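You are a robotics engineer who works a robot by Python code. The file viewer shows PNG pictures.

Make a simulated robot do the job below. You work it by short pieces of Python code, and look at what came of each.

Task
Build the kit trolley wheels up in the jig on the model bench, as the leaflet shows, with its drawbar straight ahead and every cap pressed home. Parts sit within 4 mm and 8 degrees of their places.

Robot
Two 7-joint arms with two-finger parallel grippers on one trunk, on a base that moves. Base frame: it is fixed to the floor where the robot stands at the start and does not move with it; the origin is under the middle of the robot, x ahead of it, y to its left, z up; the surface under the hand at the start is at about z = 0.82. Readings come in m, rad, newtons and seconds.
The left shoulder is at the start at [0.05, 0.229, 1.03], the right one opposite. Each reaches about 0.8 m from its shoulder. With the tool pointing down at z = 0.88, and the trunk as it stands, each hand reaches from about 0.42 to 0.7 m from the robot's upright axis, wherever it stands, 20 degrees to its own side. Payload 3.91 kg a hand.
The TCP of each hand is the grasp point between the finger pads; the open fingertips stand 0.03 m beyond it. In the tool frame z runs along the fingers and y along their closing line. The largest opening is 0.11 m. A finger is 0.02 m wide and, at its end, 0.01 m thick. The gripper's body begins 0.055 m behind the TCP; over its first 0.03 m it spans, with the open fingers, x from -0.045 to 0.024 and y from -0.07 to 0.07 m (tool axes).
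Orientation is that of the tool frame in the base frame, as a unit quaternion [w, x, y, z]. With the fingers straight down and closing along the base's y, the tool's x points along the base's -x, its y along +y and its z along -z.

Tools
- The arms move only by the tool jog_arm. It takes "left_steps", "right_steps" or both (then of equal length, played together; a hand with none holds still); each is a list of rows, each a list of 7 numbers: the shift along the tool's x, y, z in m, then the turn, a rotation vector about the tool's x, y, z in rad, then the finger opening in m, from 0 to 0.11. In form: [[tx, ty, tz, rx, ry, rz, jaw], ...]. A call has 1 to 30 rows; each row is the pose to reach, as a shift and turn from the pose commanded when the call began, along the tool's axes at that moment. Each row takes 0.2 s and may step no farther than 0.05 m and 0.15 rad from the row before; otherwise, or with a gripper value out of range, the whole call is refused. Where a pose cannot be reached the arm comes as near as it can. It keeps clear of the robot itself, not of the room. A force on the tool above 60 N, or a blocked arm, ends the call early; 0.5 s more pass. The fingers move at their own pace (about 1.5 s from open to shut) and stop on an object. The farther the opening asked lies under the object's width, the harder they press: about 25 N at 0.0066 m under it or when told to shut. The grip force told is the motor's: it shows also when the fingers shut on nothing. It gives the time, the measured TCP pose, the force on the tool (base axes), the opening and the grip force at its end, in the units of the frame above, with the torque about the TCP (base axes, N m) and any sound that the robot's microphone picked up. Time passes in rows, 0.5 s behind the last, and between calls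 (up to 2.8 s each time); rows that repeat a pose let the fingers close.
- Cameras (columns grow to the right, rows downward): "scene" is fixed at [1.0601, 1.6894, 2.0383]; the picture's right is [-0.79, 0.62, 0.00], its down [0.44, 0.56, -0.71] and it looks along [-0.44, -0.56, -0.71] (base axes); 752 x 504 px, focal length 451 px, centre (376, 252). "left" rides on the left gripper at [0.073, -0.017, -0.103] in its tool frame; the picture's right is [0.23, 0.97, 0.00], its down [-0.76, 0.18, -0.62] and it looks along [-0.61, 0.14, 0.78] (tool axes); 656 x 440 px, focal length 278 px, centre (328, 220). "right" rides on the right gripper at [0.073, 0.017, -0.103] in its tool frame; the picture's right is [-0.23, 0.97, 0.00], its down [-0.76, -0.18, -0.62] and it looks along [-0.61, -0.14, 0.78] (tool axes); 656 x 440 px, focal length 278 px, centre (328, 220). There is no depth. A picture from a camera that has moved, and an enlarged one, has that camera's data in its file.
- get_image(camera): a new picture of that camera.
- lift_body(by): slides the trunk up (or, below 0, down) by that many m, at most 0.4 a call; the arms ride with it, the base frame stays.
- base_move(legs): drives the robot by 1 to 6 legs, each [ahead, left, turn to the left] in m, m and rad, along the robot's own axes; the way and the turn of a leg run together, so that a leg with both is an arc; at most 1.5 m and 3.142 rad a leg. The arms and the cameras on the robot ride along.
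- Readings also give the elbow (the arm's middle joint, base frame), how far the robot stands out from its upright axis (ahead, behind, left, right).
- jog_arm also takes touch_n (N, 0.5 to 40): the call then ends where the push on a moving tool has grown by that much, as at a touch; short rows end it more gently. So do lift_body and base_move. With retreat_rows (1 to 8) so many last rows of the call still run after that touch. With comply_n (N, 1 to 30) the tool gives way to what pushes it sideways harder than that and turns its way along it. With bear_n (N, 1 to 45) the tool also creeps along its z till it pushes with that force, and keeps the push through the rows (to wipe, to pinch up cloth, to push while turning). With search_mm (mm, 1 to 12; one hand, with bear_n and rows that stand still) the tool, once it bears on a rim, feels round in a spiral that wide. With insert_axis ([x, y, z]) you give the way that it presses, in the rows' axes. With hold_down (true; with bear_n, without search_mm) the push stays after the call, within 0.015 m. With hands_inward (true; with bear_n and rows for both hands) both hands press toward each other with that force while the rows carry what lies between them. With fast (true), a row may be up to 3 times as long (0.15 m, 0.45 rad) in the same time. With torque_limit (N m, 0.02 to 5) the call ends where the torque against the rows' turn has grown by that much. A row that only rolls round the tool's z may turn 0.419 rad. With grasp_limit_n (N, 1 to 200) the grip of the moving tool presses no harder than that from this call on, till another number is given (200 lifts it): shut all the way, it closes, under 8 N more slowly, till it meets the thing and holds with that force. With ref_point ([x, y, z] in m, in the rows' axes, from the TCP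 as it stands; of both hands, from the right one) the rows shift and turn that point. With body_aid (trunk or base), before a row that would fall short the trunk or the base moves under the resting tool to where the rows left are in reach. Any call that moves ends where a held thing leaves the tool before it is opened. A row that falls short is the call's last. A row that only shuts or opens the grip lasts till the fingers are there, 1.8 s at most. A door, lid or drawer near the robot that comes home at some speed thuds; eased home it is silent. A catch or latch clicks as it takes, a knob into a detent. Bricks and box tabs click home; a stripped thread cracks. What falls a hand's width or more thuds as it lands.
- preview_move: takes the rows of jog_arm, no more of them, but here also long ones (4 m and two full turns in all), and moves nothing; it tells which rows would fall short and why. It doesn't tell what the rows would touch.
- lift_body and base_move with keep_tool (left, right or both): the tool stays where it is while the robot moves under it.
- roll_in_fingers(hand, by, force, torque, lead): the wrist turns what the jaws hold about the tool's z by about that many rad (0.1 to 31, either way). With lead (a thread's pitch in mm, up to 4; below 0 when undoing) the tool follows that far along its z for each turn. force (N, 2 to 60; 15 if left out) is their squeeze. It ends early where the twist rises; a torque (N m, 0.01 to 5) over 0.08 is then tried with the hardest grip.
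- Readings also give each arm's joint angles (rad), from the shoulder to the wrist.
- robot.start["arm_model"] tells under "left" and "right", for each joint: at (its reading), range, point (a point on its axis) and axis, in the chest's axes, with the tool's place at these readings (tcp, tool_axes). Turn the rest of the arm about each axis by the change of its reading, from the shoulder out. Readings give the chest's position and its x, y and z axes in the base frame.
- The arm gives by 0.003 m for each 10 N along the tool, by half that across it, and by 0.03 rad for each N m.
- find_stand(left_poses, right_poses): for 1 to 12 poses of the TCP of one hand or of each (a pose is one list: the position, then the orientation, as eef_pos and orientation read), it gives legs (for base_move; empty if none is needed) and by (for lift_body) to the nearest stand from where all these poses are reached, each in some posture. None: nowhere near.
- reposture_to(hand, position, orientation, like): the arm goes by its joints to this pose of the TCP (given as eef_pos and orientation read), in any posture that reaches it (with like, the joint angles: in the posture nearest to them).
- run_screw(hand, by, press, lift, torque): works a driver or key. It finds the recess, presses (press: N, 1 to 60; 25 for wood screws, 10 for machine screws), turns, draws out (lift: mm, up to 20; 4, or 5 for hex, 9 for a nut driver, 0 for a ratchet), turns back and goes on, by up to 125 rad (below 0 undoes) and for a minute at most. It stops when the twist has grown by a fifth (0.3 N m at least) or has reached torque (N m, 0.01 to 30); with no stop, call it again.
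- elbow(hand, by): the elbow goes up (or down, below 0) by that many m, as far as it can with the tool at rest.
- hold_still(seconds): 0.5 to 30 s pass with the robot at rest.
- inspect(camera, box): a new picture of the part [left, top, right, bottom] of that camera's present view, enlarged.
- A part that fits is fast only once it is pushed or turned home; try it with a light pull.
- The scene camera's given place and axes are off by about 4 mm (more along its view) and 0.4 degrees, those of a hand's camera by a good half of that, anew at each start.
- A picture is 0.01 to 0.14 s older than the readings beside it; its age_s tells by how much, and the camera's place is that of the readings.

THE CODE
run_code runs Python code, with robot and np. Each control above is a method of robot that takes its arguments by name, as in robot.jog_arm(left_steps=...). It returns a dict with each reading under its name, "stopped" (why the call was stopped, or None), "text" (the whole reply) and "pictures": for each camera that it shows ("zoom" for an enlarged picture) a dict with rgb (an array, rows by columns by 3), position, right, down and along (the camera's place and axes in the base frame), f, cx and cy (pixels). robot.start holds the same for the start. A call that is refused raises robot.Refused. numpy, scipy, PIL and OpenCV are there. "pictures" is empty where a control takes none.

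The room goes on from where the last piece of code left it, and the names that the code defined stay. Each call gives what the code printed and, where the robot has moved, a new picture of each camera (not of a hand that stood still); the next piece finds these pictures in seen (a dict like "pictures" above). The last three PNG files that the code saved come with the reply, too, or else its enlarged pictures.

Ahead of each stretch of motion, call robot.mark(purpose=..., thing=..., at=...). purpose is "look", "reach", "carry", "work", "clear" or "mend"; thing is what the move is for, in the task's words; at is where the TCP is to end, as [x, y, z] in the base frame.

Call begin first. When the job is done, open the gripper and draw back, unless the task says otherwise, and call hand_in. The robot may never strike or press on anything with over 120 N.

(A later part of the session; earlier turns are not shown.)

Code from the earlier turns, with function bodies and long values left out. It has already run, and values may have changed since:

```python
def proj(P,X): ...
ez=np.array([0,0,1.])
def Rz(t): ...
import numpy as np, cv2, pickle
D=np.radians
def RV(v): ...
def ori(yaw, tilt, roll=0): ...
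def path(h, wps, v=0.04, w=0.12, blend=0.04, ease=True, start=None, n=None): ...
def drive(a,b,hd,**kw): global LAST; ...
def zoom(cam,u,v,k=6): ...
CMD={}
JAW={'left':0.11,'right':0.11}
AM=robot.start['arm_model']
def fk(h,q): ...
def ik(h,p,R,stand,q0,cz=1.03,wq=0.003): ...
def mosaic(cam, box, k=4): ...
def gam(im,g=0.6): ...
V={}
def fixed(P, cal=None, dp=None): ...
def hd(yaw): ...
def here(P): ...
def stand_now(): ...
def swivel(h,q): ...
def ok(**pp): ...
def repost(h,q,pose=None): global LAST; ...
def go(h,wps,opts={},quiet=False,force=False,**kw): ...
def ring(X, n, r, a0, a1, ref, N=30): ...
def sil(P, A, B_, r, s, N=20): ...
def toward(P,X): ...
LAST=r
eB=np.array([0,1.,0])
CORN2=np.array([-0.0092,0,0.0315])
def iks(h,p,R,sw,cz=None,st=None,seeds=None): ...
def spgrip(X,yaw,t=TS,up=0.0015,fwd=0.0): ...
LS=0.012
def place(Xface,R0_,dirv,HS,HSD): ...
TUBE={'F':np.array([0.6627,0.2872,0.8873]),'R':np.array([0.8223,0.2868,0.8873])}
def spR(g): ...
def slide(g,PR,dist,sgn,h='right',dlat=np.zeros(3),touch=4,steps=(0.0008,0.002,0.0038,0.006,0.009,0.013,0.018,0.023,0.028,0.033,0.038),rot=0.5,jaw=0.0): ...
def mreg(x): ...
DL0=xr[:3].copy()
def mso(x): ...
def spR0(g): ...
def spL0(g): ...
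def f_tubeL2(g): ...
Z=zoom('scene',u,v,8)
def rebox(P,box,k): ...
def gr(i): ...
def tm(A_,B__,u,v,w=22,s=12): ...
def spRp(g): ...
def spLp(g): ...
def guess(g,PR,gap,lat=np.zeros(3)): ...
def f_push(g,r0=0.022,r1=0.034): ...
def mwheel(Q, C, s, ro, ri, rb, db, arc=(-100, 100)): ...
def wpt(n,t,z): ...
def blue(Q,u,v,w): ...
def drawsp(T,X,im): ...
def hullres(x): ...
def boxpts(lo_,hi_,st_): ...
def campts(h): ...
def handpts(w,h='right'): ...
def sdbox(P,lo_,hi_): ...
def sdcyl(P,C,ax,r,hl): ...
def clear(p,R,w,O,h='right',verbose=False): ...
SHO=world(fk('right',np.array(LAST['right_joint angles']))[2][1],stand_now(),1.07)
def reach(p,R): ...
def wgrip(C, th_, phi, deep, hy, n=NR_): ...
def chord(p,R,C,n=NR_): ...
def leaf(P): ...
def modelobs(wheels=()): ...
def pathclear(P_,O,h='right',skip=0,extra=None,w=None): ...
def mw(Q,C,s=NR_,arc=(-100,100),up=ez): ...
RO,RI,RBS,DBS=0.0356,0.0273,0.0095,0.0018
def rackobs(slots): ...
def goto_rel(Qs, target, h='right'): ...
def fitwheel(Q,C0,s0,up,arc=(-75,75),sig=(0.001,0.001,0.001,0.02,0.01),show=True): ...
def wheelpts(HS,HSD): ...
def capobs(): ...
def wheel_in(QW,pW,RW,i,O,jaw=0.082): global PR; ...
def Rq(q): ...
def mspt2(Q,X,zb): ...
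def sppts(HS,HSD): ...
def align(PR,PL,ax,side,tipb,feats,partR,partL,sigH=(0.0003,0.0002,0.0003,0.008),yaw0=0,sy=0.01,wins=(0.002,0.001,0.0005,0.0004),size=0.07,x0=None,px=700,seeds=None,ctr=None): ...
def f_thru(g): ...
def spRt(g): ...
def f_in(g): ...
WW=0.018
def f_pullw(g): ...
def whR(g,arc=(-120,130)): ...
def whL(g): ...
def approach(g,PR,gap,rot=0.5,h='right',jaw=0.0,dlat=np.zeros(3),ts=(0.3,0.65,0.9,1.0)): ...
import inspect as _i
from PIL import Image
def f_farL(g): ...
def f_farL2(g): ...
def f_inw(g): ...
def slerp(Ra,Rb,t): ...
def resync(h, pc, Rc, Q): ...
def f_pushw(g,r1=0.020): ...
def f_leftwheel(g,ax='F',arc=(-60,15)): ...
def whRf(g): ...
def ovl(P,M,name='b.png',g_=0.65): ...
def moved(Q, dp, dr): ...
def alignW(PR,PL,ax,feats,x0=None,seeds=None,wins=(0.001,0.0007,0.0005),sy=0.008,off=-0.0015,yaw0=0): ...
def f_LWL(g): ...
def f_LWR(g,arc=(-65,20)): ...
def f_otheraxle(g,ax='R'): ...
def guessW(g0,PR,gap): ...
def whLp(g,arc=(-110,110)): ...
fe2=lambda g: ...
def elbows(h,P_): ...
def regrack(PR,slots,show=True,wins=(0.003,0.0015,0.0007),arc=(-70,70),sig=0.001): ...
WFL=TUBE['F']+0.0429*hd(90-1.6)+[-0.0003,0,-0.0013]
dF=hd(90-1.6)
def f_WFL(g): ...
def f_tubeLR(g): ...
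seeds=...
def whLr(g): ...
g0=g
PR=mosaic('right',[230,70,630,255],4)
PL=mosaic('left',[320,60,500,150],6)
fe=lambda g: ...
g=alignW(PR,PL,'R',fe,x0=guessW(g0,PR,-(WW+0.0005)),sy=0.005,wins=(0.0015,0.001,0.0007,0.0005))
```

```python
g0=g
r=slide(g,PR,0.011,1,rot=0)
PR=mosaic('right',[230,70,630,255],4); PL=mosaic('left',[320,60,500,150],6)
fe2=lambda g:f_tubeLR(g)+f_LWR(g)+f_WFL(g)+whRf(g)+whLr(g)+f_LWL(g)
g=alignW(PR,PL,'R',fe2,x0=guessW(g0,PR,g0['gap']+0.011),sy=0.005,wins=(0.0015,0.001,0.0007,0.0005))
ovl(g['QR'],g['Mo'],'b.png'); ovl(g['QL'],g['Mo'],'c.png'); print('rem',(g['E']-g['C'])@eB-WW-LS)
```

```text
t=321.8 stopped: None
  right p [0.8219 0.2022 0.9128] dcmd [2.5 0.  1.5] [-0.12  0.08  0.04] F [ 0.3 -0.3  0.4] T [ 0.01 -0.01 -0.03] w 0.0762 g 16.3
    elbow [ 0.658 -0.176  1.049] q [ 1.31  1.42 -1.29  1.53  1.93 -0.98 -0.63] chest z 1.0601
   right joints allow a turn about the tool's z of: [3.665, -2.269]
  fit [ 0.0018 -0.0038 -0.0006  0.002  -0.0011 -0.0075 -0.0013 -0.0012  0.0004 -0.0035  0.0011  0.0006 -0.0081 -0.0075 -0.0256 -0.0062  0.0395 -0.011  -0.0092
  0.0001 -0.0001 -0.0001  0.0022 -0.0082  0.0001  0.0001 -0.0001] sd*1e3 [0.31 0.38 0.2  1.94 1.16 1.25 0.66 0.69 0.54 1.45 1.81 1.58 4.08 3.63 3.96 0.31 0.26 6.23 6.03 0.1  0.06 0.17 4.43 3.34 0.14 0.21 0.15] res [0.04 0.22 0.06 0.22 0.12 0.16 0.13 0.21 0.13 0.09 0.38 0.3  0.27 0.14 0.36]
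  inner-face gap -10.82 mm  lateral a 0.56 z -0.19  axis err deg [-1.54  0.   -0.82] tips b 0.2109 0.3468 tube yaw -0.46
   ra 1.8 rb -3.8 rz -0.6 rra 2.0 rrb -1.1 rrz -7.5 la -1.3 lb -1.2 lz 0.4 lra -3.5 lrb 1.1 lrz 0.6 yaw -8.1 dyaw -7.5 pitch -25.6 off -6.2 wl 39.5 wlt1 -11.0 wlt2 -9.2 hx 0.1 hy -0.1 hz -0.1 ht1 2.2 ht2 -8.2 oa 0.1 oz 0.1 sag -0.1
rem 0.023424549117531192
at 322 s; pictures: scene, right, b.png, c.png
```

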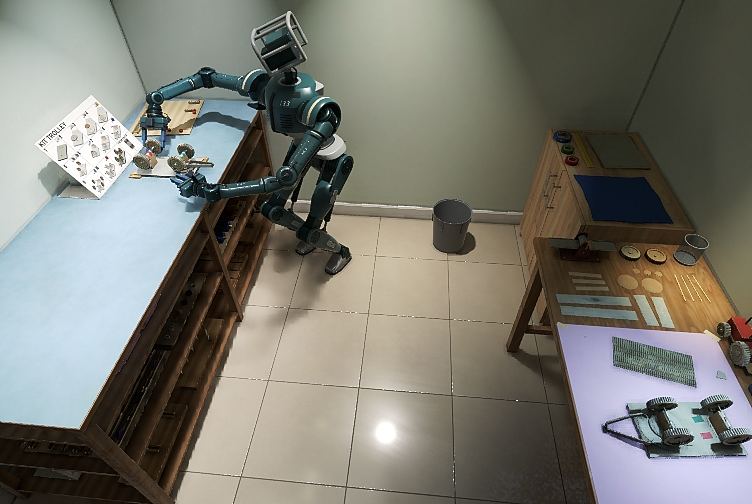

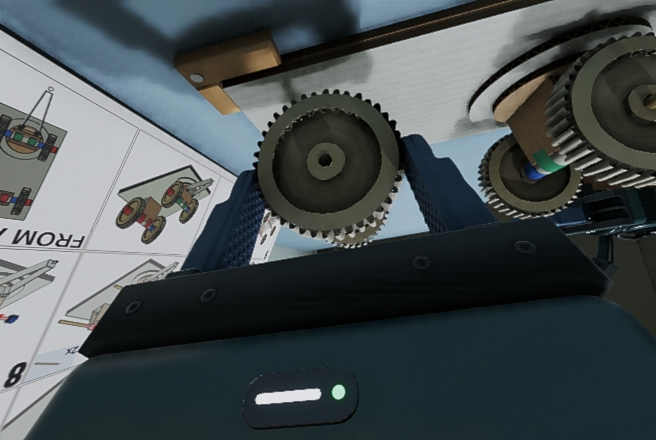

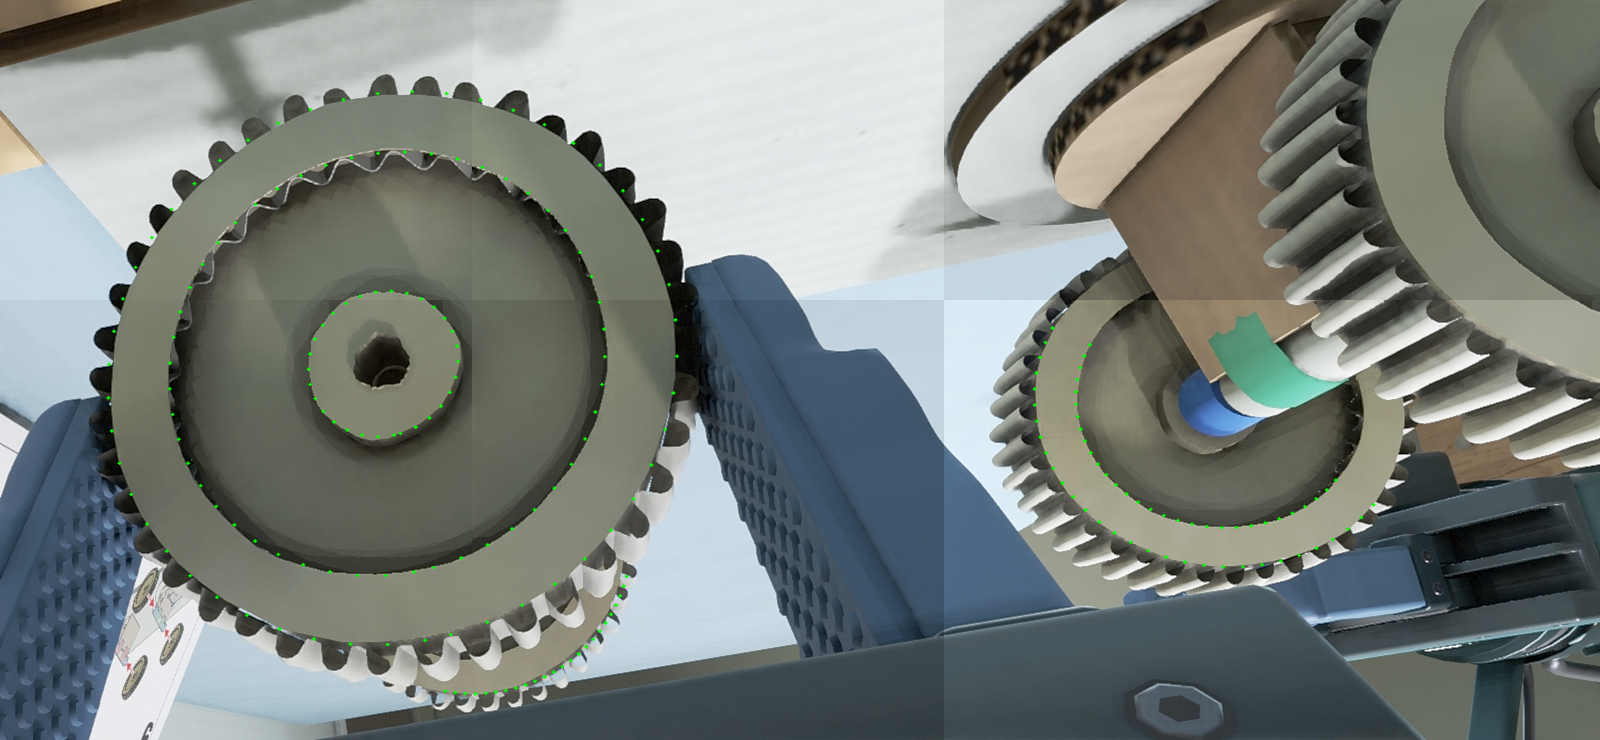

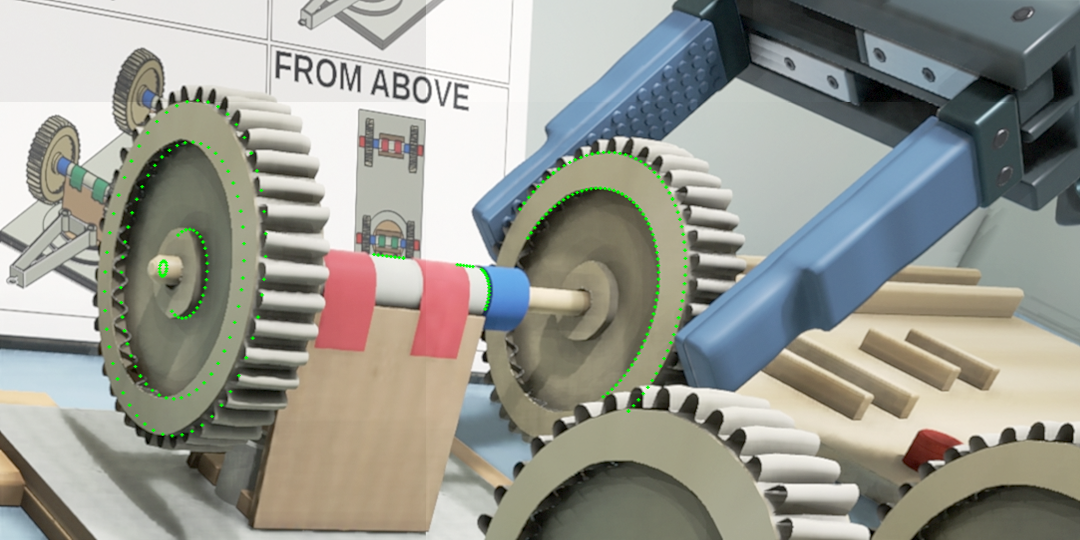

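```python
print(r['text'][-400:])
TUBE['R']=TUBE['R']+[0,0.0013,0]; TUBE['F']=TUBE['F']+[0,0.0006,0]; WFL=WFL+[0,0.0006,0]
seeds=[('QR',lambda g:g['C']+DBS*g['s'],np.array([384,363])),
 ('QL',lambda g:g['C']+(WW-DBS)*g['s'],np.array([586,301])),('QL',lambda g:g['tipL'],np.array([153,269])),('QL',lambda g:g['WL']+(WW-DBS)*g['sL'],np.array([176,273]))]
g=alignW(PR,PL,'R',fe2,seeds=seeds,yaw0=D(-0.3),sy=0.005,off=-0.003,wins=(0.0015,0.001,0.0007,0.0005))
ovl(g['QL'],g['Mo'],'c.png'); print('rem',(g['E']-g['C'])@eB-WW-LS)
Z=zoom('left',[340,85,430,155]); Image.fromarray(gam(Z['rgb'],0.7)).save('b.png')
```

```text
, 1.532, 1.929, -0.977, -0.628]
right_elbow: [0.3602, -0.5783, 1.0494]
right joints allow a turn about the tool's z of: [3.665, -2.269]
trunk travel left (down, up): [-0.281, 0.222]
robot x, y, heading: [0.1413, -0.081, 0.203]
stands out: [0.665, 0.295, 0.333, 0.589]
chest position: [0.1387, -0.0791, 1.0601]
chest axes: [[0.9787, 0.2055, -0.0001], [-0.2055, 0.9787, 0.0001], [0.0001, -0.0001, 1.0]]
  fit [ 0.0004 -0.001  -0.0005  0.0026 -0.0033 -0.0081 -0.0011 -0.0002  0.0007 -0.0013  0.0007  0.0007 -0.0089 -0.003  -0.0202 -0.003   0.042   0.006  -0.008
  0.0002 -0.     -0.0002 -0.0001 -0.0025  0.0001 -0.0001 -0.0002] sd*1e3 [0.32 0.39 0.2  1.85 1.01 1.27 0.61 0.66 0.53 1.44 1.81 1.58 4.04 3.59 3.72 0.29 0.25 5.8  4.88 0.1  0.06 0.16 4.27 3.33 0.14 0.21 0.11] res [0.04 0.2  0.05 0.15 0.12 0.11 0.14 0.26 0.13 0.09 0.35 0.13 0.25 0.12 0.07]
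  inner-face gap -8.93 mm  lateral a -0.99 z 0.51  axis err deg [-1.39  0.01 -0.36] tips b 0.2154 0.3514 tube yaw -0.51
   ra 0.4 rb -1.0 rz -0.5 rra 2.6 rrb -3.3 rrz -8.1 la -1.1 lb -0.2 lz 0.7 lra -1.3 lrb 0.7 lrz 0.7 yaw -8.9 dyaw -3.0 pitch -20.2 off -3.0 wl 42.0 wlt1 6.0 wlt2 -8.0 hx 0.2 hy -0.0 hz -0.2 ht1 -0.1 ht2 -2.5 oa 0.1 oz -0.1 sag -0.2
rem 0.022066504117738108
Traceback (most recent call last):
  File "code216", line 7, in <module>
    Z=zoom('left',[340,85,430,155]); Image.fromarray(gam(Z['rgb'],0.7)).save('b.png')
TypeError: zoom() missing 1 required positional argument: 'v'
at 322 s; pictures: c.png
```

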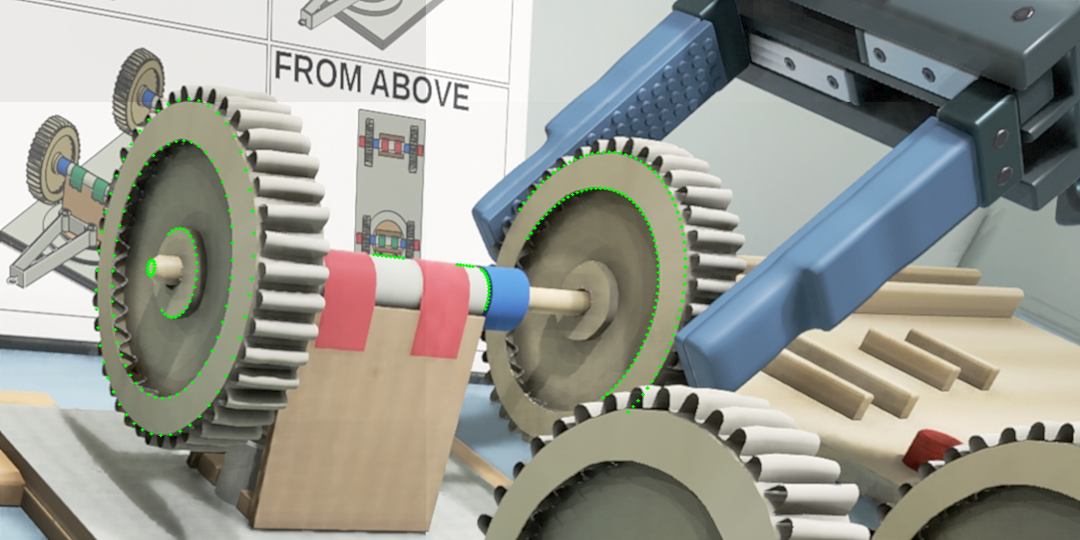

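```python
PZ=mosaic('right',[300,135,355,185],6)
Qz=moved(fixed(PZ),g['x'][0:3],g['x'][3:6])
im=cv2.resize(gam(PZ['rgb'],0.45),None,fx=3,fy=3,interpolation=cv2.INTER_CUBIC)
for c,col in ((ring(g['tip'],g['da'],0.0016,0,350,ez,24),(0,255,0)),(ring(g['C']+DBS*g['s'],g['s'],0.0036,0,350,ez,24),(255,0,0))):
    for u,v in proj(Qz,c[0]): cv2.circle(im,(int(u*3),int(v*3)),2,col,-1)
Image.fromarray(im).save('b.png'); print(PZ['tcp'][0],PR['tcp'][0])
```

```text
[0.82002842 0.20196426 0.91177582] [0.82002842 0.20196426 0.91177582]
at 322 s; pictures: b.png
```

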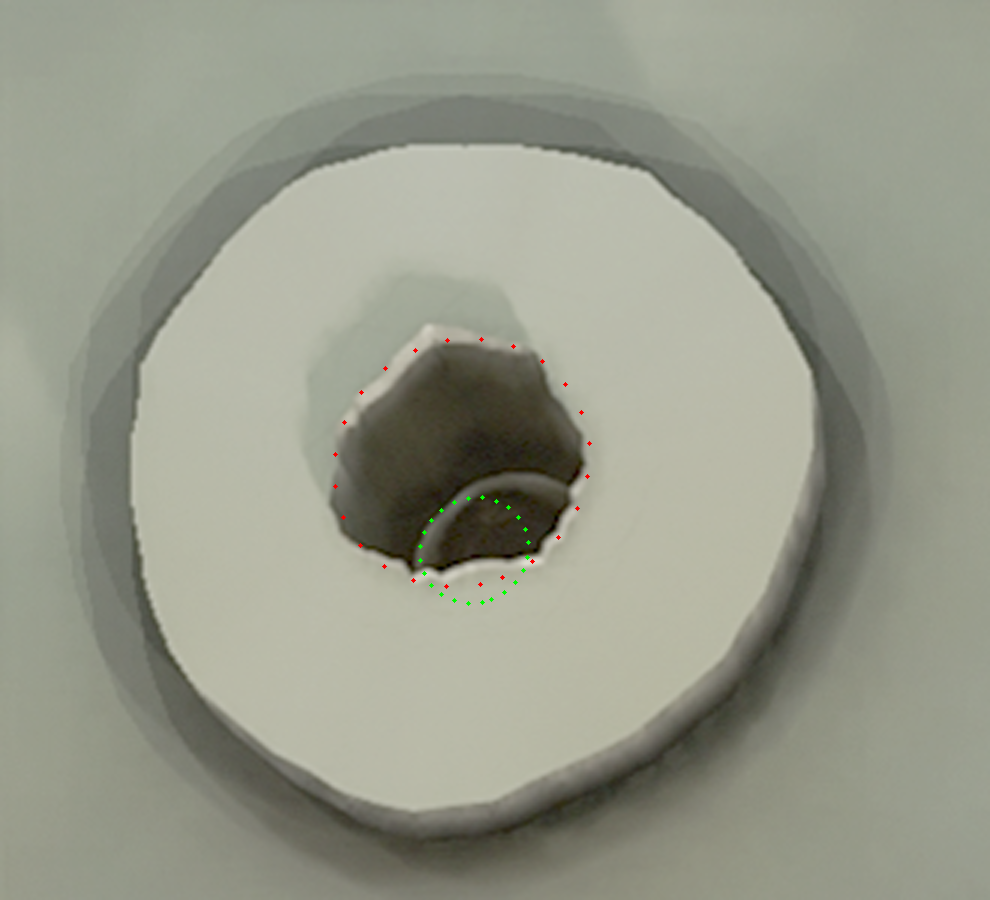

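```python
g['lat']=np.array([0.0001,0,0.0002]); g0=g; rem=(g['E']-g['C'])@eB-WW-LS
r=slide(g,PR,rem-0.0017,1,rot=0,touch=3,steps=(0.001,0.004,0.008,0.012,0.0155,0.018))
PR=mosaic('right',[230,70,630,255],4); PL=mosaic('left',[320,60,500,150],6)
def whLr2(g):
    Q,s=g['QL'],g['s']; C=g['C']+WW*s
    return [(Q,ring(C,s,RI,-105,20,ez,40),{}),(Q,ring(C,s,RO,-100,25,ez,40),{})]
fe3=lambda g:f_tubeLR(g)+f_LWR(g)+f_WFL(g)+whR(g,(0,355))[:2]+whLr2(g)+f_LWL(g)
g=alignW(PR,PL,'R',fe3,x0=guessW(g0,PR,g0['gap']+rem-0.0017),sy=0.005,wins=(0.002,0.0015,0.001,0.0007,0.0005))
ovl(g['QR'],g['Mo'],'b.png'); ovl(g['QL'],g['Mo'],'c.png'); print('rem',(g['E']-g['C'])@eB-WW-LS)
```

```text
t=323.7 stopped: None
  right p [0.8217 0.2236 0.9109] dcmd [ 1.5  1.3 -0.3] [-0.06 -0.1   0.22] F [-0.4 -0.1 -0.5] T [0.02 0.03 0.02] w 0.0762 g 16.3
    elbow [ 0.662 -0.157  1.045] q [ 1.32  1.36 -1.28  1.49  1.9  -0.98 -0.6 ] chest z 1.0601
   right joints allow a turn about the tool's z of: [3.491, -2.269]
  fit [ 0.0013 -0.0012 -0.0002  0.0044  0.0036 -0.0058 -0.0009 -0.0003  0.0008 -0.0006  0.0006 -0.     -0.0039 -0.0035 -0.0219 -0.0029  0.042  -0.0021 -0.01
  0.0001  0.     -0.0002 -0.0016 -0.0054  0.0001 -0.0001 -0.0002] sd*1e3 [0.31 0.4  0.19 2.05 1.08 1.49 0.66 0.68 0.54 1.46 1.81 1.61 4.03 3.61 3.8  0.3  0.26 5.85 4.99 0.13 0.07 0.17 4.55 3.7  0.14 0.21 0.12] res [0.07 0.2  0.09 0.35 0.12 0.18 0.16 0.23 0.08 0.33 0.16 0.3  0.13 0.08]
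  inner-face gap -27.79 mm  lateral a 0.96 z -0.18  axis err deg [-1.7   0.   -0.35] tips b 0.2155 0.3515 tube yaw -0.22
   ra 1.3 rb -1.2 rz -0.2 rra 4.4 rrb 3.6 rrz -5.8 la -0.9 lb -0.3 lz 0.8 lra -0.6 lrb 0.6 lrz -0.0 yaw -3.9 dyaw -3.5 pitch -21.9 off -2.9 wl 42.0 wlt1 -2.1 wlt2 -10.0 hx 0.1 hy 0.0 hz -0.2 ht1 -1.6 ht2 -5.4 oa 0.1 oz -0.1 sag -0.2
rem 0.003151593264685809
at 324 s; pictures: scene, right, b.png, c.png
```

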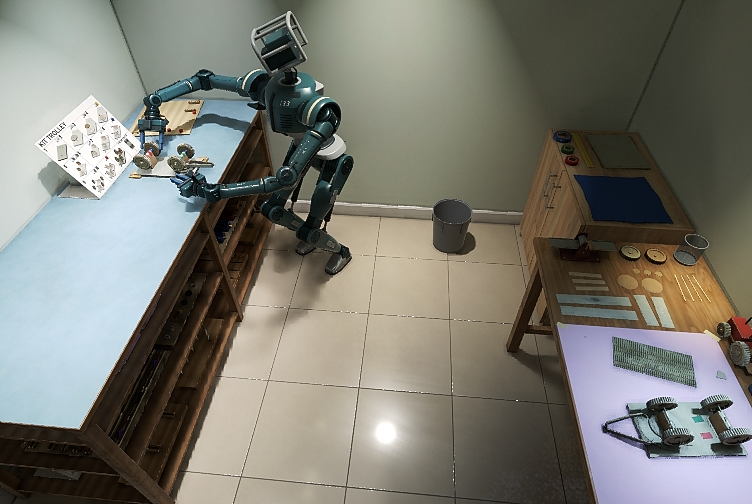

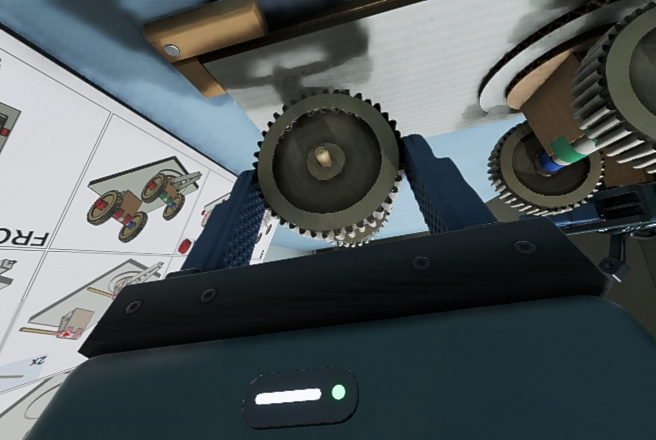

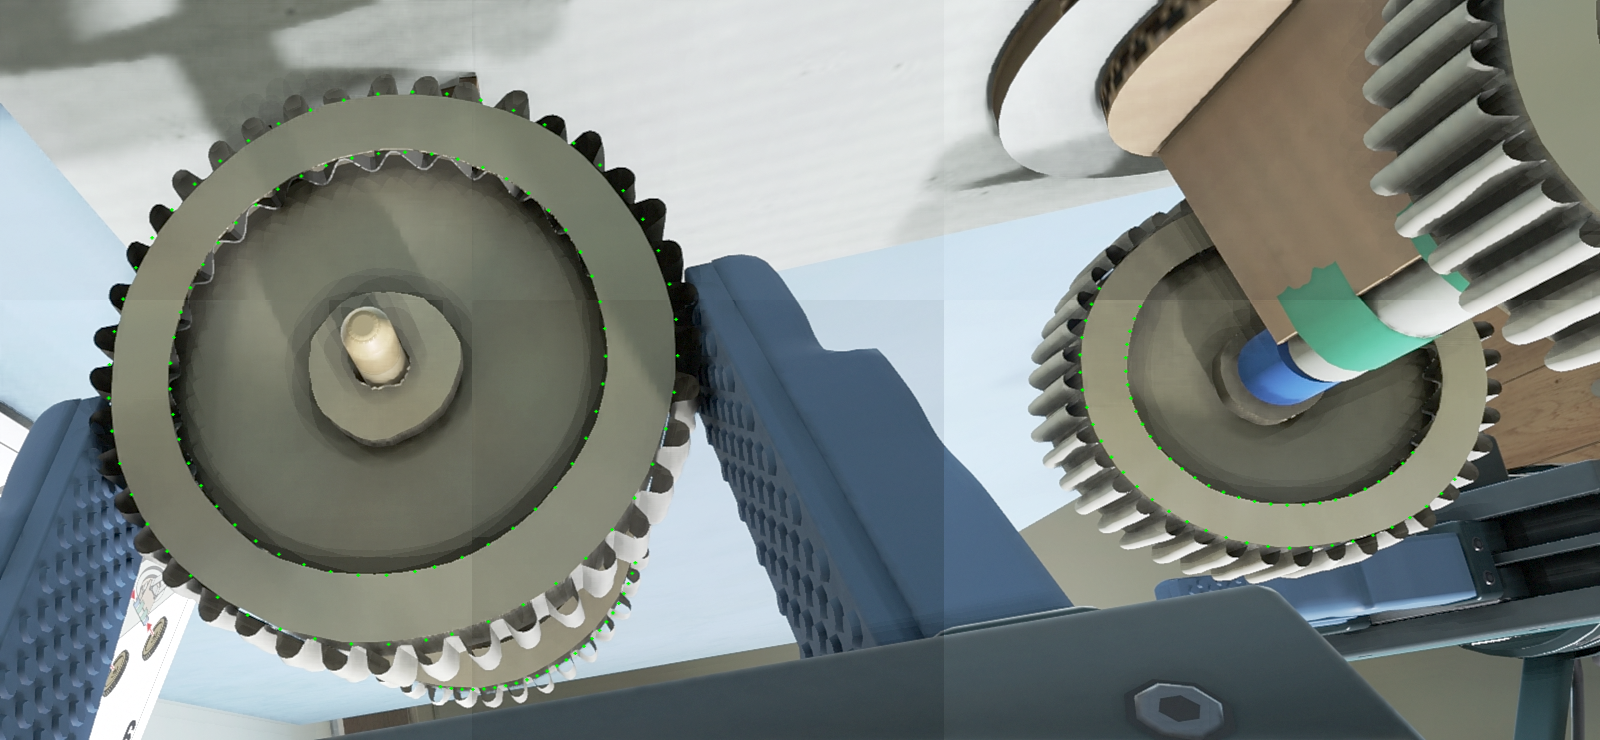

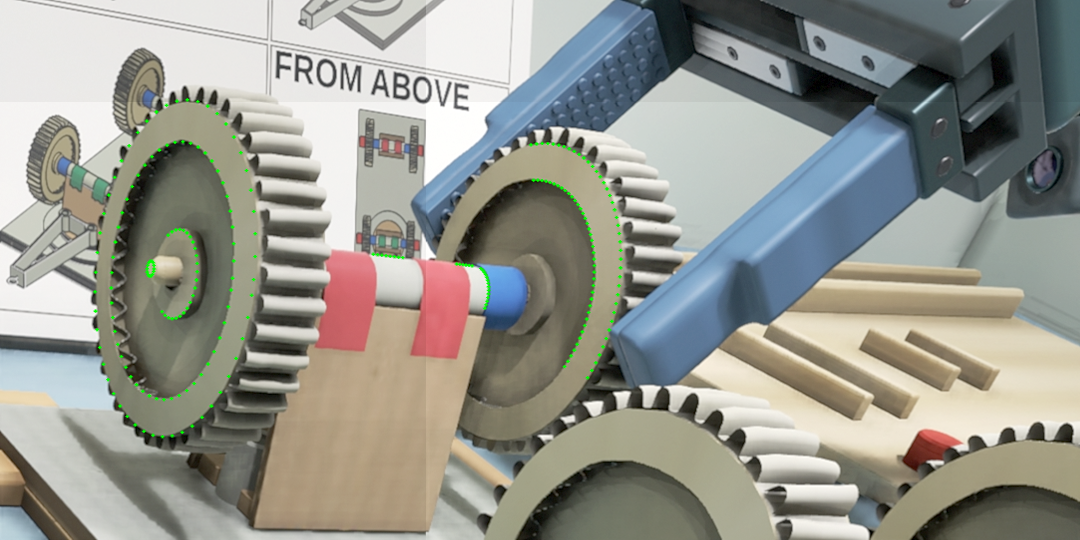

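```python
for h in ('left','right'): print(h,np.round(AM[h]['range'],2).tolist(), np.round(LAST[h+'_joint angles'],2))
print(stand_now(), LAST['chest position'], CMD['left'], JAW)
print(CORN2, DL0, SHO)
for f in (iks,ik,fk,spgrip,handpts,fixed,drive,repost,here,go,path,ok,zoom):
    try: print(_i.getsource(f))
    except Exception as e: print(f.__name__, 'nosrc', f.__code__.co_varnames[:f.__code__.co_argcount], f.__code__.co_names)
print({k:(v.min(0).round(3),v.max(0).round(3)) for k,v in handpts(0.03,'left').items()})
print([k for k in V.keys()][-60:])
Image.fromarray(PL['rgb'][:10,:10]).save('pl.png')
```

```text
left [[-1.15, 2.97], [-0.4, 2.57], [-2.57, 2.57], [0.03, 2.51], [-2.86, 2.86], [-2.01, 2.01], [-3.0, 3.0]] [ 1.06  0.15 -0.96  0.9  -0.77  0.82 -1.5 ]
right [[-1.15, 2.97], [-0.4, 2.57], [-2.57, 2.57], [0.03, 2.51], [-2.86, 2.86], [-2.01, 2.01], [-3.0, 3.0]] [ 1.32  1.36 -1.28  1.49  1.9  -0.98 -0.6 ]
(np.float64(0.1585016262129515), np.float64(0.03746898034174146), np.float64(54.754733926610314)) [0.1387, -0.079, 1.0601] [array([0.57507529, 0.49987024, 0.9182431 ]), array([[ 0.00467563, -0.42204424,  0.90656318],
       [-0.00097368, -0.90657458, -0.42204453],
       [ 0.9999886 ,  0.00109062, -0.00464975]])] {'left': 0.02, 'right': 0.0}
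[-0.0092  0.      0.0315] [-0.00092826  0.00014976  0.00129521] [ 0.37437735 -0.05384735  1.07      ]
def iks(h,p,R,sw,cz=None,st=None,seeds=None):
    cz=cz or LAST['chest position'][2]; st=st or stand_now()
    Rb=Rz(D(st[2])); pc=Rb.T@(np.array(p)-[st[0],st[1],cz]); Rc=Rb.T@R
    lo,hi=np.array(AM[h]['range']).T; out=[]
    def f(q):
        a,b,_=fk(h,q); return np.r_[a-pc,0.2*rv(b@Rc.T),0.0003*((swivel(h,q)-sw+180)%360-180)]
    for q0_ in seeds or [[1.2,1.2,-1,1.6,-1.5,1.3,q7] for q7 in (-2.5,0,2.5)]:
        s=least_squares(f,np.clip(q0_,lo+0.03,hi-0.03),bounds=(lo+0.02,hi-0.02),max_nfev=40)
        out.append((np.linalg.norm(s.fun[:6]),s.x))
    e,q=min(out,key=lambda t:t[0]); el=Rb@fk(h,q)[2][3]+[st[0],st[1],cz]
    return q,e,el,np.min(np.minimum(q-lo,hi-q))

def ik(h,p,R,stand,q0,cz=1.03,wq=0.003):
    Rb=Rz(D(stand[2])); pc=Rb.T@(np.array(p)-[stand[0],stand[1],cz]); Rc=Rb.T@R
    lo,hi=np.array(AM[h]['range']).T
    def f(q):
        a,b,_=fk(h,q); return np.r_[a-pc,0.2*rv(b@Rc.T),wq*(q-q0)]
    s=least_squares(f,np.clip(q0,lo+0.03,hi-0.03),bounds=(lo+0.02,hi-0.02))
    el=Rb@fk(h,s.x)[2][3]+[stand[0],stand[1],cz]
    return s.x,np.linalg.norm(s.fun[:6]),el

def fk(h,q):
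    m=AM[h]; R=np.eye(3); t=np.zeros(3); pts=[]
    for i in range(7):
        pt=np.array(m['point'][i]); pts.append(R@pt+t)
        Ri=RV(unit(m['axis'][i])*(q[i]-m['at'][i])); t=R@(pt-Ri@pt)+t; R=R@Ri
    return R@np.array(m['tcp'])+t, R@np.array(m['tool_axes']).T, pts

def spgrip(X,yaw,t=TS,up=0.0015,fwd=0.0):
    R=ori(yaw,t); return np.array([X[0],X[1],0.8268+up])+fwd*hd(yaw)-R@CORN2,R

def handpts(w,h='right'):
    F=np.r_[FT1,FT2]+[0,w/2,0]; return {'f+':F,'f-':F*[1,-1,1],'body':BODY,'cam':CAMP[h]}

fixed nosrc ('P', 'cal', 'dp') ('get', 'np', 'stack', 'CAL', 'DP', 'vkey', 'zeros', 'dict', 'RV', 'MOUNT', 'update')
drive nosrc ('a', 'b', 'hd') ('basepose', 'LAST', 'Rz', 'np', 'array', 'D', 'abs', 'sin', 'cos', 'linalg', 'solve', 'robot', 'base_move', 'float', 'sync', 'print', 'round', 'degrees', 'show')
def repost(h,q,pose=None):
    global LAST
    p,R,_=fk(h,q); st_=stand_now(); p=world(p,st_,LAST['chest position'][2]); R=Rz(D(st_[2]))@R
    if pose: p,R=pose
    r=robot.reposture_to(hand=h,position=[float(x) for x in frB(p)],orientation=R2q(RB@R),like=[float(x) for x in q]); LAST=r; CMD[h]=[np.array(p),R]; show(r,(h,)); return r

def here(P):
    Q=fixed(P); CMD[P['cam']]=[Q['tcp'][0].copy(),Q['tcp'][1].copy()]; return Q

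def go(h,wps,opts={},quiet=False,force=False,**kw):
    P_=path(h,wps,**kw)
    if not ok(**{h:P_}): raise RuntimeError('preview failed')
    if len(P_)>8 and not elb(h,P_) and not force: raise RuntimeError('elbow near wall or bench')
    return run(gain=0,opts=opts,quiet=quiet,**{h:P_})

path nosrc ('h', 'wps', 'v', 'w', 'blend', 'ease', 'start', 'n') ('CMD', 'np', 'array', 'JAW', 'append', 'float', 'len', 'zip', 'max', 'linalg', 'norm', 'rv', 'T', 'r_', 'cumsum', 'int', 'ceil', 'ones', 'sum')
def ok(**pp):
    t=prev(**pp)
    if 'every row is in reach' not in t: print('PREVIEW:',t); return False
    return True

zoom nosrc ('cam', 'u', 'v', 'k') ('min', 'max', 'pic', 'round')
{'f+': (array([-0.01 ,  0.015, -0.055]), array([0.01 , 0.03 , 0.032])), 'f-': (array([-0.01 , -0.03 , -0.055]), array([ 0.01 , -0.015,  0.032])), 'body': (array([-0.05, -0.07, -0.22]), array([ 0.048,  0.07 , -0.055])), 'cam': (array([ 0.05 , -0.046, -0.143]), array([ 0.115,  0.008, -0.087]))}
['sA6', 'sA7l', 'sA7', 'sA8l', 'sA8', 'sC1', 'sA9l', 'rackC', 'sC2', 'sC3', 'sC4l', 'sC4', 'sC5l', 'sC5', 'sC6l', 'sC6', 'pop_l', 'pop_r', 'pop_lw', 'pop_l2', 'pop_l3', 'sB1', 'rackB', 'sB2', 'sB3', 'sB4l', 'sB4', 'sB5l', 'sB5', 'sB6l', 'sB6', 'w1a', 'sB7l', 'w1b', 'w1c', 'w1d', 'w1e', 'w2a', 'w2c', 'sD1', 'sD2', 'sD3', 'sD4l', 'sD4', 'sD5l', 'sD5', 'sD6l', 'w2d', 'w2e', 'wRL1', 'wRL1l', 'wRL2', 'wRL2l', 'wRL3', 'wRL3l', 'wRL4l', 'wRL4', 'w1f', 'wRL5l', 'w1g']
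at 324 s; pictures: pl.png
```

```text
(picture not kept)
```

```python
CAPS={'red1':(0.8687,-0.0236),'red2':(0.8035,-0.020),'red3':(0.8065,-0.2103),'red4':(0.8318,-0.3377)}
CL=0.012
def capgrip(X,yaw,t,up=0.002,fwd=0.0):
    p,R=spgrip(X,yaw,t,up,fwd); return p,R,R.T@(np.array([X[0],X[1],0.8268+CL])-p),R.T@(-ez)
def capplace(ax,side,t,phi,hs,hsd,gap=0.010):
    d=-side*eB; R0=RV(-D(phi)*eB)@ori(90*side,-(90-t))
    return place(TUBE[ax]+side*(0.068+CL+gap)*eB,R0,d,hs,hsd)
def shoulder(h,st,cz): 
    s=1 if h=='left' else -1; return np.r_[st[0],st[1],cz]+Rz(D(st[2]))@np.array([0.053,s*0.229,0.01])
def rch(h,p,R,st,cz): return np.linalg.norm(p-0.19*R[:,2]-shoulder(h,st,cz))
_,_,hs,hsd=capgrip(CAPS['red1'],0,45)
print(hs,hsd)
for hdg in (-10,0,10,20):
  for b in (0.0,0.05,0.1,0.15):
    st=(0.168,b,hdg); cz=1.03; o=[]
    for nm,h in (('red1','left'),('red2','left'),('red3','right')):
        S=shoulder(h,st,cz); yaw=np.degrees(np.arctan2(CAPS[nm][1]-S[1],CAPS[nm][0]-S[0])); o.append(rch(h,*capgrip(CAPS[nm],yaw,48)[:2],st,cz))
    o.append(rch('right',*capgrip(CAPS['red4'],-81.5,30)[:2],st,cz)); o.append(rch('right',*capgrip(CAPS['red4'],98.5,-25)[:2],st,cz))
    for ax in 'RF':
        for h,s in (('left',1),('right',-1)): o.append(rch(h,*capplace(ax,s,48,40,hs,hsd),st,cz))
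    print(st,np.round(o,3))
Image.fromarray(PL['rgb'][:10,:10]).save('pl.png')
```

```text
[-0.00212893  0.          0.02442893] [-0.70710678  0.          0.70710678]
(0.168, 0.0, -10) [0.499 0.438 0.471 0.636 0.636 0.563 0.613 0.44  0.477]
(0.168, 0.05, -10) [0.519 0.459 0.471 0.638 0.639 0.536 0.592 0.406 0.45 ]
(0.168, 0.1, -10) [0.542 0.484 0.475 0.644 0.645 0.514 0.575 0.375 0.427]
(0.168, 0.15, -10) [0.567 0.511 0.483 0.654 0.654 0.495 0.561 0.349 0.408]
(0.168, 0.0, 0) [0.54  0.478 0.431 0.596 0.596 0.589 0.575 0.459 0.441]
(0.168, 0.05, 0) [0.559 0.499 0.432 0.599 0.599 0.565 0.553 0.428 0.412]
(0.168, 0.1, 0) [0.582 0.524 0.436 0.605 0.606 0.544 0.535 0.401 0.388]
(0.168, 0.15, 0) [0.607 0.55  0.445 0.616 0.616 0.528 0.521 0.379 0.368]
(0.168, 0.0, 10) [0.579 0.518 0.392 0.557 0.557 0.621 0.535 0.487 0.403]
(0.168, 0.05, 10) [0.598 0.538 0.394 0.561 0.561 0.599 0.512 0.459 0.373]
(0.168, 0.1, 10) [0.62  0.561 0.4   0.57  0.57  0.58  0.494 0.434 0.347]
(0.168, 0.15, 10) [0.644 0.587 0.411 0.582 0.582 0.566 0.48  0.414 0.328]
(0.168, 0.0, 20) [0.617 0.555 0.357 0.522 0.522 0.658 0.494 0.521 0.364]
(0.168, 0.05, 20) [0.635 0.574 0.36  0.528 0.528 0.637 0.471 0.494 0.333]
(0.168, 0.1, 20) [0.656 0.596 0.369 0.539 0.539 0.619 0.454 0.471 0.307]
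(0.168, 0.15, 20) [0.679 0.621 0.382 0.554 0.554 0.605 0.441 0.453 0.287]
at 324 s; pictures: pl.png
```

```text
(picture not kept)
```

```python
ST=(0.165,0.06,5); CZ=1.05
OW=modelobs(wheels=(('R',1),('F',1),('F',-1),('R',-1)))
def sols(h,p,R,sws,st=ST,cz=CZ):
    out=[]
    for sw in sws:
        for q5,q6 in ((-1.5,1.2),(1.5,-1.2),(1.5,1.2),(-1.5,-1.2)):
            for q7 in (-2,0,2):
                q,e,el,mg=iks(h,p,R,sw,cz,st,seeds=[[1.2,1.0,-1,1.2,q5,q6,q7]])
                if e<0.001 and not any(np.abs(q-o[0]).max()<0.2 for o in out): out.append((q,el,mg,swivel(h,q)))
    for q,el,mg,s in out: print('     sw %4.0f'%s,np.round(q,2),'el',np.round(el,2),'mg %.2f'%mg)
print('left swivel now',swivel('left',np.array(LAST['left_joint angles'])),'right',swivel('right',np.array(LAST['right_joint angles'])))
_,_,hs,hsd=capgrip(CAPS['red1'],0,48)
for nm,yaw in (('red2',-20),('red1',-25)):
    p,R,_,_=capgrip(CAPS[nm],yaw,48); print(nm,rch('left',p,R,ST,CZ)); sols('left',p,R,(20,70))
for ax in 'RF':
    for phi in (40,):
        p,R=capplace(ax,1,48,phi,hs,hsd); print(ax,'left',phi,rch('left',p,R,ST,CZ)); clear(p,R,0.018,OW,'left',True); sols('left',p,R,(20,70))
Image.fromarray(PL['rgb'][:10,:10]).save('pl.png')
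```

```text
left swivel now -51.041900152130296 right -86.29339248038524
red2 0.5303622392131788
     sw   -7 [ 0.81 -0.38 -0.51  1.17 -0.05 -1.22 -2.91] el [0.42 0.19 0.87] mg 0.02
red1 0.5882086145446804
R left 40 0.5727648840289613
    [(np.float64(8.2), 'f+', 'axleR'), (np.float64(8.2), 'f-', 'axleR'), (np.float64(20.6), 'f+', 'wheelR1'), (np.float64(20.6), 'f-', 'wheelR1')]
     sw   20 [ 1.11  0.16  0.46  0.83 -2.53  1.7   0.97] el [0.47 0.37 0.93] mg 0.30
     sw   20 [ 1.11  0.16  0.46  0.83  0.61 -1.7  -2.17] el [0.47 0.37 0.93] mg 0.30
     sw   38 [ 1.19  0.05  0.75  0.83 -2.84  1.76  0.85] el [0.48 0.35 0.95] mg 0.02
     sw   70 [ 1.37 -0.06  1.26  0.83 -0.25 -1.76 -2.51] el [0.5  0.32 0.99] mg 0.24
F left 40 0.43221070342983636
    [(np.float64(8.2), 'f+', 'axleF'), (np.float64(8.2), 'f-', 'axleF'), (np.float64(20.6), 'f+', 'wheelF1'), (np.float64(20.6), 'f-', 'wheelF1')]
     sw    4 [ 0.61  0.22  0.43  1.7  -2.13  1.99  1.33] el [0.37 0.39 0.81] mg 0.02
     sw    4 [ 0.61  0.22  0.43  1.7   1.01 -1.99 -1.81] el [0.37 0.39 0.81] mg 0.02
at 324 s; pictures: pl.png
```

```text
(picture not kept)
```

```python
for nm,yaw in (('red2',-20),('red1',-25)):
    p,R,_,_=capgrip(CAPS[nm],yaw,48); print(nm,round(rch('left',p,R,ST,CZ),3)); sols('left',p,R,(-60,))
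for ax in 'RF':
    for phi in (25,45):
        p,R=capplace(ax,1,48,phi,hs,hsd); print(ax,'left',phi,round(rch('left',p,R,ST,CZ),3)); sols('left',p,R,(-70,))
for nm,yaw,t in (('red3',-81.5,48),('red4',-81.5,30),('red4',98.5,-25)):
    p,R,_,_=capgrip(CAPS[nm],yaw,t); print(nm,yaw,t,round(rch('right',p,R,ST,CZ),3)); sols('right',p,R,(-40,-130))
for ax in 'RF':
    for phi in (0,30):
        p,R=capplace(ax,-1,48,phi,hs,hsd); print(ax,'right',phi,round(rch('right',p,R,ST,CZ),3)); sols('right',p,R,(-80,))
Image.fromarray(PL['rgb'][:10,:10]).save('pl.png')
```

```text
red2 0.53
     sw  -60 [ 1.19 -0.06 -1.21  1.16 -2.63  1.1   0.76] el [0.49 0.28 0.94] mg 0.23
     sw  -60 [ 1.19 -0.06 -1.21  1.16  0.51 -1.1  -2.38] el [0.49 0.28 0.94] mg 0.34
red1 0.588
     sw  -60 [ 1.29 -0.22 -1.17  0.67 -2.4   0.84  0.4 ] el [0.49 0.23 0.98] mg 0.18
     sw  -60 [ 1.29 -0.22 -1.17  0.67  0.74 -0.84 -2.74] el [0.49 0.23 0.98] mg 0.18
R left 25 0.603
     sw  -70 [ 1.46  0.48 -1.18  0.4  -1.11  1.42  1.16] el [0.46 0.44 1.03] mg 0.37
     sw  -70 [ 1.46  0.48 -1.18  0.4   2.04 -1.42 -1.99] el [0.46 0.44 1.03] mg 0.37
R left 45 0.564
     sw  -70 [ 1.26  0.73 -1.08  0.9  -1.06  1.05  1.05] el [0.41 0.51 0.98] mg 0.87
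     sw  -70 [ 1.26  0.73 -1.08  0.9   2.09 -1.05 -2.09] el [0.41 0.51 0.98] mg 0.78
F left 25 0.46
     sw  -70 [ 0.95  1.09 -0.78  1.56 -1.2   1.26  1.6 ] el [0.31 0.57 0.97] mg 0.75
     sw  -70 [ 0.95  1.09 -0.78  1.56  1.94 -1.26 -1.54] el [0.31 0.57 0.97] mg 0.75
F left 45 0.425
     sw  -70 [ 0.6   1.16 -0.49  1.73 -1.22  0.97  1.36] el [0.26 0.58 0.95] mg 0.78
     sw  -70 [ 0.6   1.16 -0.49  1.73  1.93 -0.97 -1.78] el [0.26 0.58 0.95] mg 0.78
red3 -81.5 48 0.561
     sw  -63 [ 1.25  0.3  -1.1   0.93 -2.84  1.98  1.83] el [ 0.53 -0.21  0.96] mg 0.02
     sw  -36 [ 1.09  0.16 -0.63  0.93 -0.23 -1.99 -1.55] el [ 0.52 -0.18  0.92] mg 0.02
     sw  -32 [ 1.07  0.14 -0.57  0.93  2.84  1.98  1.56] el [ 0.52 -0.17  0.92] mg 0.02
     sw -130 [ 1.75  0.24 -2.3   0.93 -1.71  1.6   2.16] el [ 0.54 -0.2   1.09] mg 0.26
     sw -130 [ 1.75  0.24 -2.3   0.93  1.43 -1.6  -0.98] el [ 0.54 -0.2   1.09] mg 0.26
red4 -81.5 30 0.584
     sw  -46 [ 1.26  0.45 -0.71  0.7  -2.84  1.74  1.46] el [ 0.52 -0.26  0.98] mg 0.02
     sw  -40 [ 1.24  0.42 -0.6   0.7   0.19 -1.75 -1.72] el [ 0.52 -0.25  0.97] mg 0.26
     sw  -12 [ 1.18  0.27 -0.12  0.7   2.84  1.74  1.25] el [ 0.53 -0.22  0.95] mg 0.02
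     sw -130 [ 1.77  0.47 -2.34  0.7  -1.46  1.34  1.71] el [ 0.53 -0.27  1.09] mg 0.22
     sw -130 [ 1.77  0.47 -2.34  0.7   1.69 -1.34 -1.43] el [ 0.53 -0.27  1.09] mg 0.22
red4 98.5 -25 0.585
     sw  -41 [ 1.25  0.43 -0.62  0.7  -2.84  1.76 -1.7 ] el [ 0.52 -0.26  0.97] mg 0.02
     sw  -40 [ 1.24  0.42 -0.6   0.7   0.27 -1.76  1.43] el [ 0.52 -0.26  0.97] mg 0.25
     sw   -8 [ 1.18  0.24 -0.04  0.7   2.84  1.76 -1.9 ] el [ 0.53 -0.21  0.95] mg 0.02
     sw -130 [ 1.77  0.47 -2.34  0.7  -1.37  1.33 -1.45] el [ 0.53 -0.27  1.09] mg 0.22
     sw -130 [ 1.77  0.47 -2.34  0.7   1.78 -1.33  1.69] el [ 0.53 -0.27  1.09] mg 0.22
R right 0 0.623
R right 30 0.55
     sw  -80 [ 1.44  0.18 -1.42  1.02 -1.57  0.76  2.2 ] el [ 0.54 -0.17  1.01] mg 0.58
     sw  -80 [ 1.44  0.18 -1.42  1.02  1.57 -0.76 -0.94] el [ 0.54 -0.17  1.01] mg 0.58
F right 0 0.476
     sw  -80 [ 1.44  0.33 -1.4   1.47 -1.42  1.    2.71] el [ 0.54 -0.22  1.01] mg 0.29
     sw  -80 [ 1.44  0.33 -1.4   1.47  1.72 -1.   -0.43] el [ 0.54 -0.22  1.01] mg 0.73
F right 30 0.409
     sw  -80 [ 1.38  0.41 -1.43  1.8  -2.12  0.88  2.95] el [ 0.53 -0.24  1.  ] mg 0.05
     sw  -80 [ 1.38  0.41 -1.43  1.8   1.02 -0.88 -0.19] el [ 0.53 -0.24  1.  ] mg 0.71
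at 324 s; pictures: pl.png
```

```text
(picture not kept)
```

```python
OA={**OW,'bench':lambda P:sdbox(P,[0.468,-0.4,0.7],[1.14,2,0.82]),'side wall':lambda P:P[:,1]+0.40}
def links(h,q,st,cz):
    Rb=Rz(D(st[2])); o=np.r_[st[0],st[1],cz]; pts=[Rb@x+o for x in fk(h,q)[2]]
    s=np.linspace(0,1,8)[:,None]; return np.r_[pts[1]+(pts[3]-pts[1])*s,pts[3]+(pts[5]-pts[3])*s],pts[3]
def sim(h,P_,st=None,q0=None,cz=None,sts=None,pr=True):
    q=np.array(LAST[h+'_joint angles']) if q0 is None else np.array(q0); st=st or stand_now(); cz=cz or LAST['chest position'][2]
    lo,hi=np.array(AM[h]['range']).T; mg=9; w=0; o=[]; Qs=[]; dq=0
    for i,(p,R,j) in enumerate(P_):
        s=sts[i] if sts else st
        qn,e,el=ik(h,p,R,s,q,cz); dq=max(dq,np.abs(qn-q).max()); q=qn; mg=min(mg,np.min(np.minimum(q-lo,hi-q))); w=max(w,e); L,_=links(h,q,s,cz); Qs.append(q)
        o+=[(round(float(f(L).min()),3),i,n) for n,f in OA.items()]
    o.sort(); sn=set(); out=[]
    for x in o:
        if x[2] not in sn: sn.add(x[2]); out.append(x)
    if pr: print('  sim',h,len(P_),'rows; mg %.2f err %.4f dq %.2f sw %.0f'%(mg,w,dq,swivel(h,q)),np.round(q,2),'el',np.round(el,2),'axis dist',out[:3])
    return q
p0,R0=CMD['right']; z0=R0[:,2]; s0=np.array(stand_now()); CZ=1.06
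pw=np.array([0.80,0.10,0.975]); Rw=ori(-90,-25)
PA=path('right',[(p0-0.055*z0,R0,0.088),(pw,Rw,0.06)]); qr=sim('right',PA)
sts=[tuple(s0+(np.array(ST)-s0)*t) for t in np.linspace(0.1,1,10)]
qr=sim('right',[(pw,Rw,0)]*10,q0=qr,sts=sts); ql=sim('left',[(*CMD['left'],0)]*10,sts=sts)
p4,R4,_,_=capgrip(CAPS['red4'],-81.5,30); h4=p4+[0,0.008,0.045]
PB=path('right',[(np.array([0.80,-0.15,0.96]),ori(-85,10),0.04),(h4,R4,0.034),(p4,R4,0.034)],start=(pw,Rw,0.06)); sim('right',PB,ST,qr)
p2,R2,_,_=capgrip(CAPS['red2'],-20,48); h2=p2+[-0.01,0.004,0.04]
pl,Rl=CMD['left']
PC=path('left',[(pl+[0.01,-0.03,0.10],ori(-25,70),0.03),(np.array([0.68,0.2,1.02]),ori(-22,52),0.034),(h2+[-0.02,0.03,0.05],R2,0.034),(h2,R2,0.034),(p2,R2,0.034)]); sim('left',PC,ST,ql)
Image.fromarray(PL['rgb'][:10,:10]).save('pl.png')
```

```text
sim right 6 rows; mg 0.54 err 0.0000 dq 0.14 sw -79 [ 1.45  1.58 -1.18  1.66  1.81 -1.46 -0.51] el [ 0.64 -0.22  1.07] axis dist [(0.18, 5, 'side wall'), (0.185, 0, 'leaflet'), (0.195, 0, 'wheelR-1')]
  sim right 10 rows; mg 0.42 err 0.0001 dq 0.25 sw -74 [ 1.65  0.01 -1.27  0.51  1.71 -1.54 -0.97] el [ 0.54 -0.12  1.09] axis dist [(0.181, 0, 'side wall'), (0.232, 0, 'leaflet'), (0.237, 2, 'bench')]
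  sim left 10 rows; mg 0.57 err 0.0001 dq 0.35 sw -74 [-0.58  1.03  0.49  1.92 -0.5   0.45 -1.53] el [0.1  0.56 0.92] axis dist [(0.119, 0, 'bench'), (0.285, 0, 'plate'), (0.29, 0, 'drawbar')]
  sim right 14 rows; mg 0.22 err 0.0000 dq 0.07 sw -100 [ 1.57  0.55 -1.75  0.69  1.19 -1.51 -1.45] el [ 0.52 -0.28  1.06] axis dist [(0.116, 11, 'side wall'), (0.205, 13, 'bench'), (0.232, 0, 'leaflet')]
  sim left 20 rows; mg 0.02 err 0.2062 dq 0.52 sw -118 [-1.13  2.55  0.97  1.93 -2.31  0.37  1.4 ] el [0.43 0.47 1.16] axis dist [(0.134, 0, 'bench'), (0.142, 19, 'wheelF-1'), (0.166, 19, 'wheelF1')]
at 324 s; pictures: pl.png
```

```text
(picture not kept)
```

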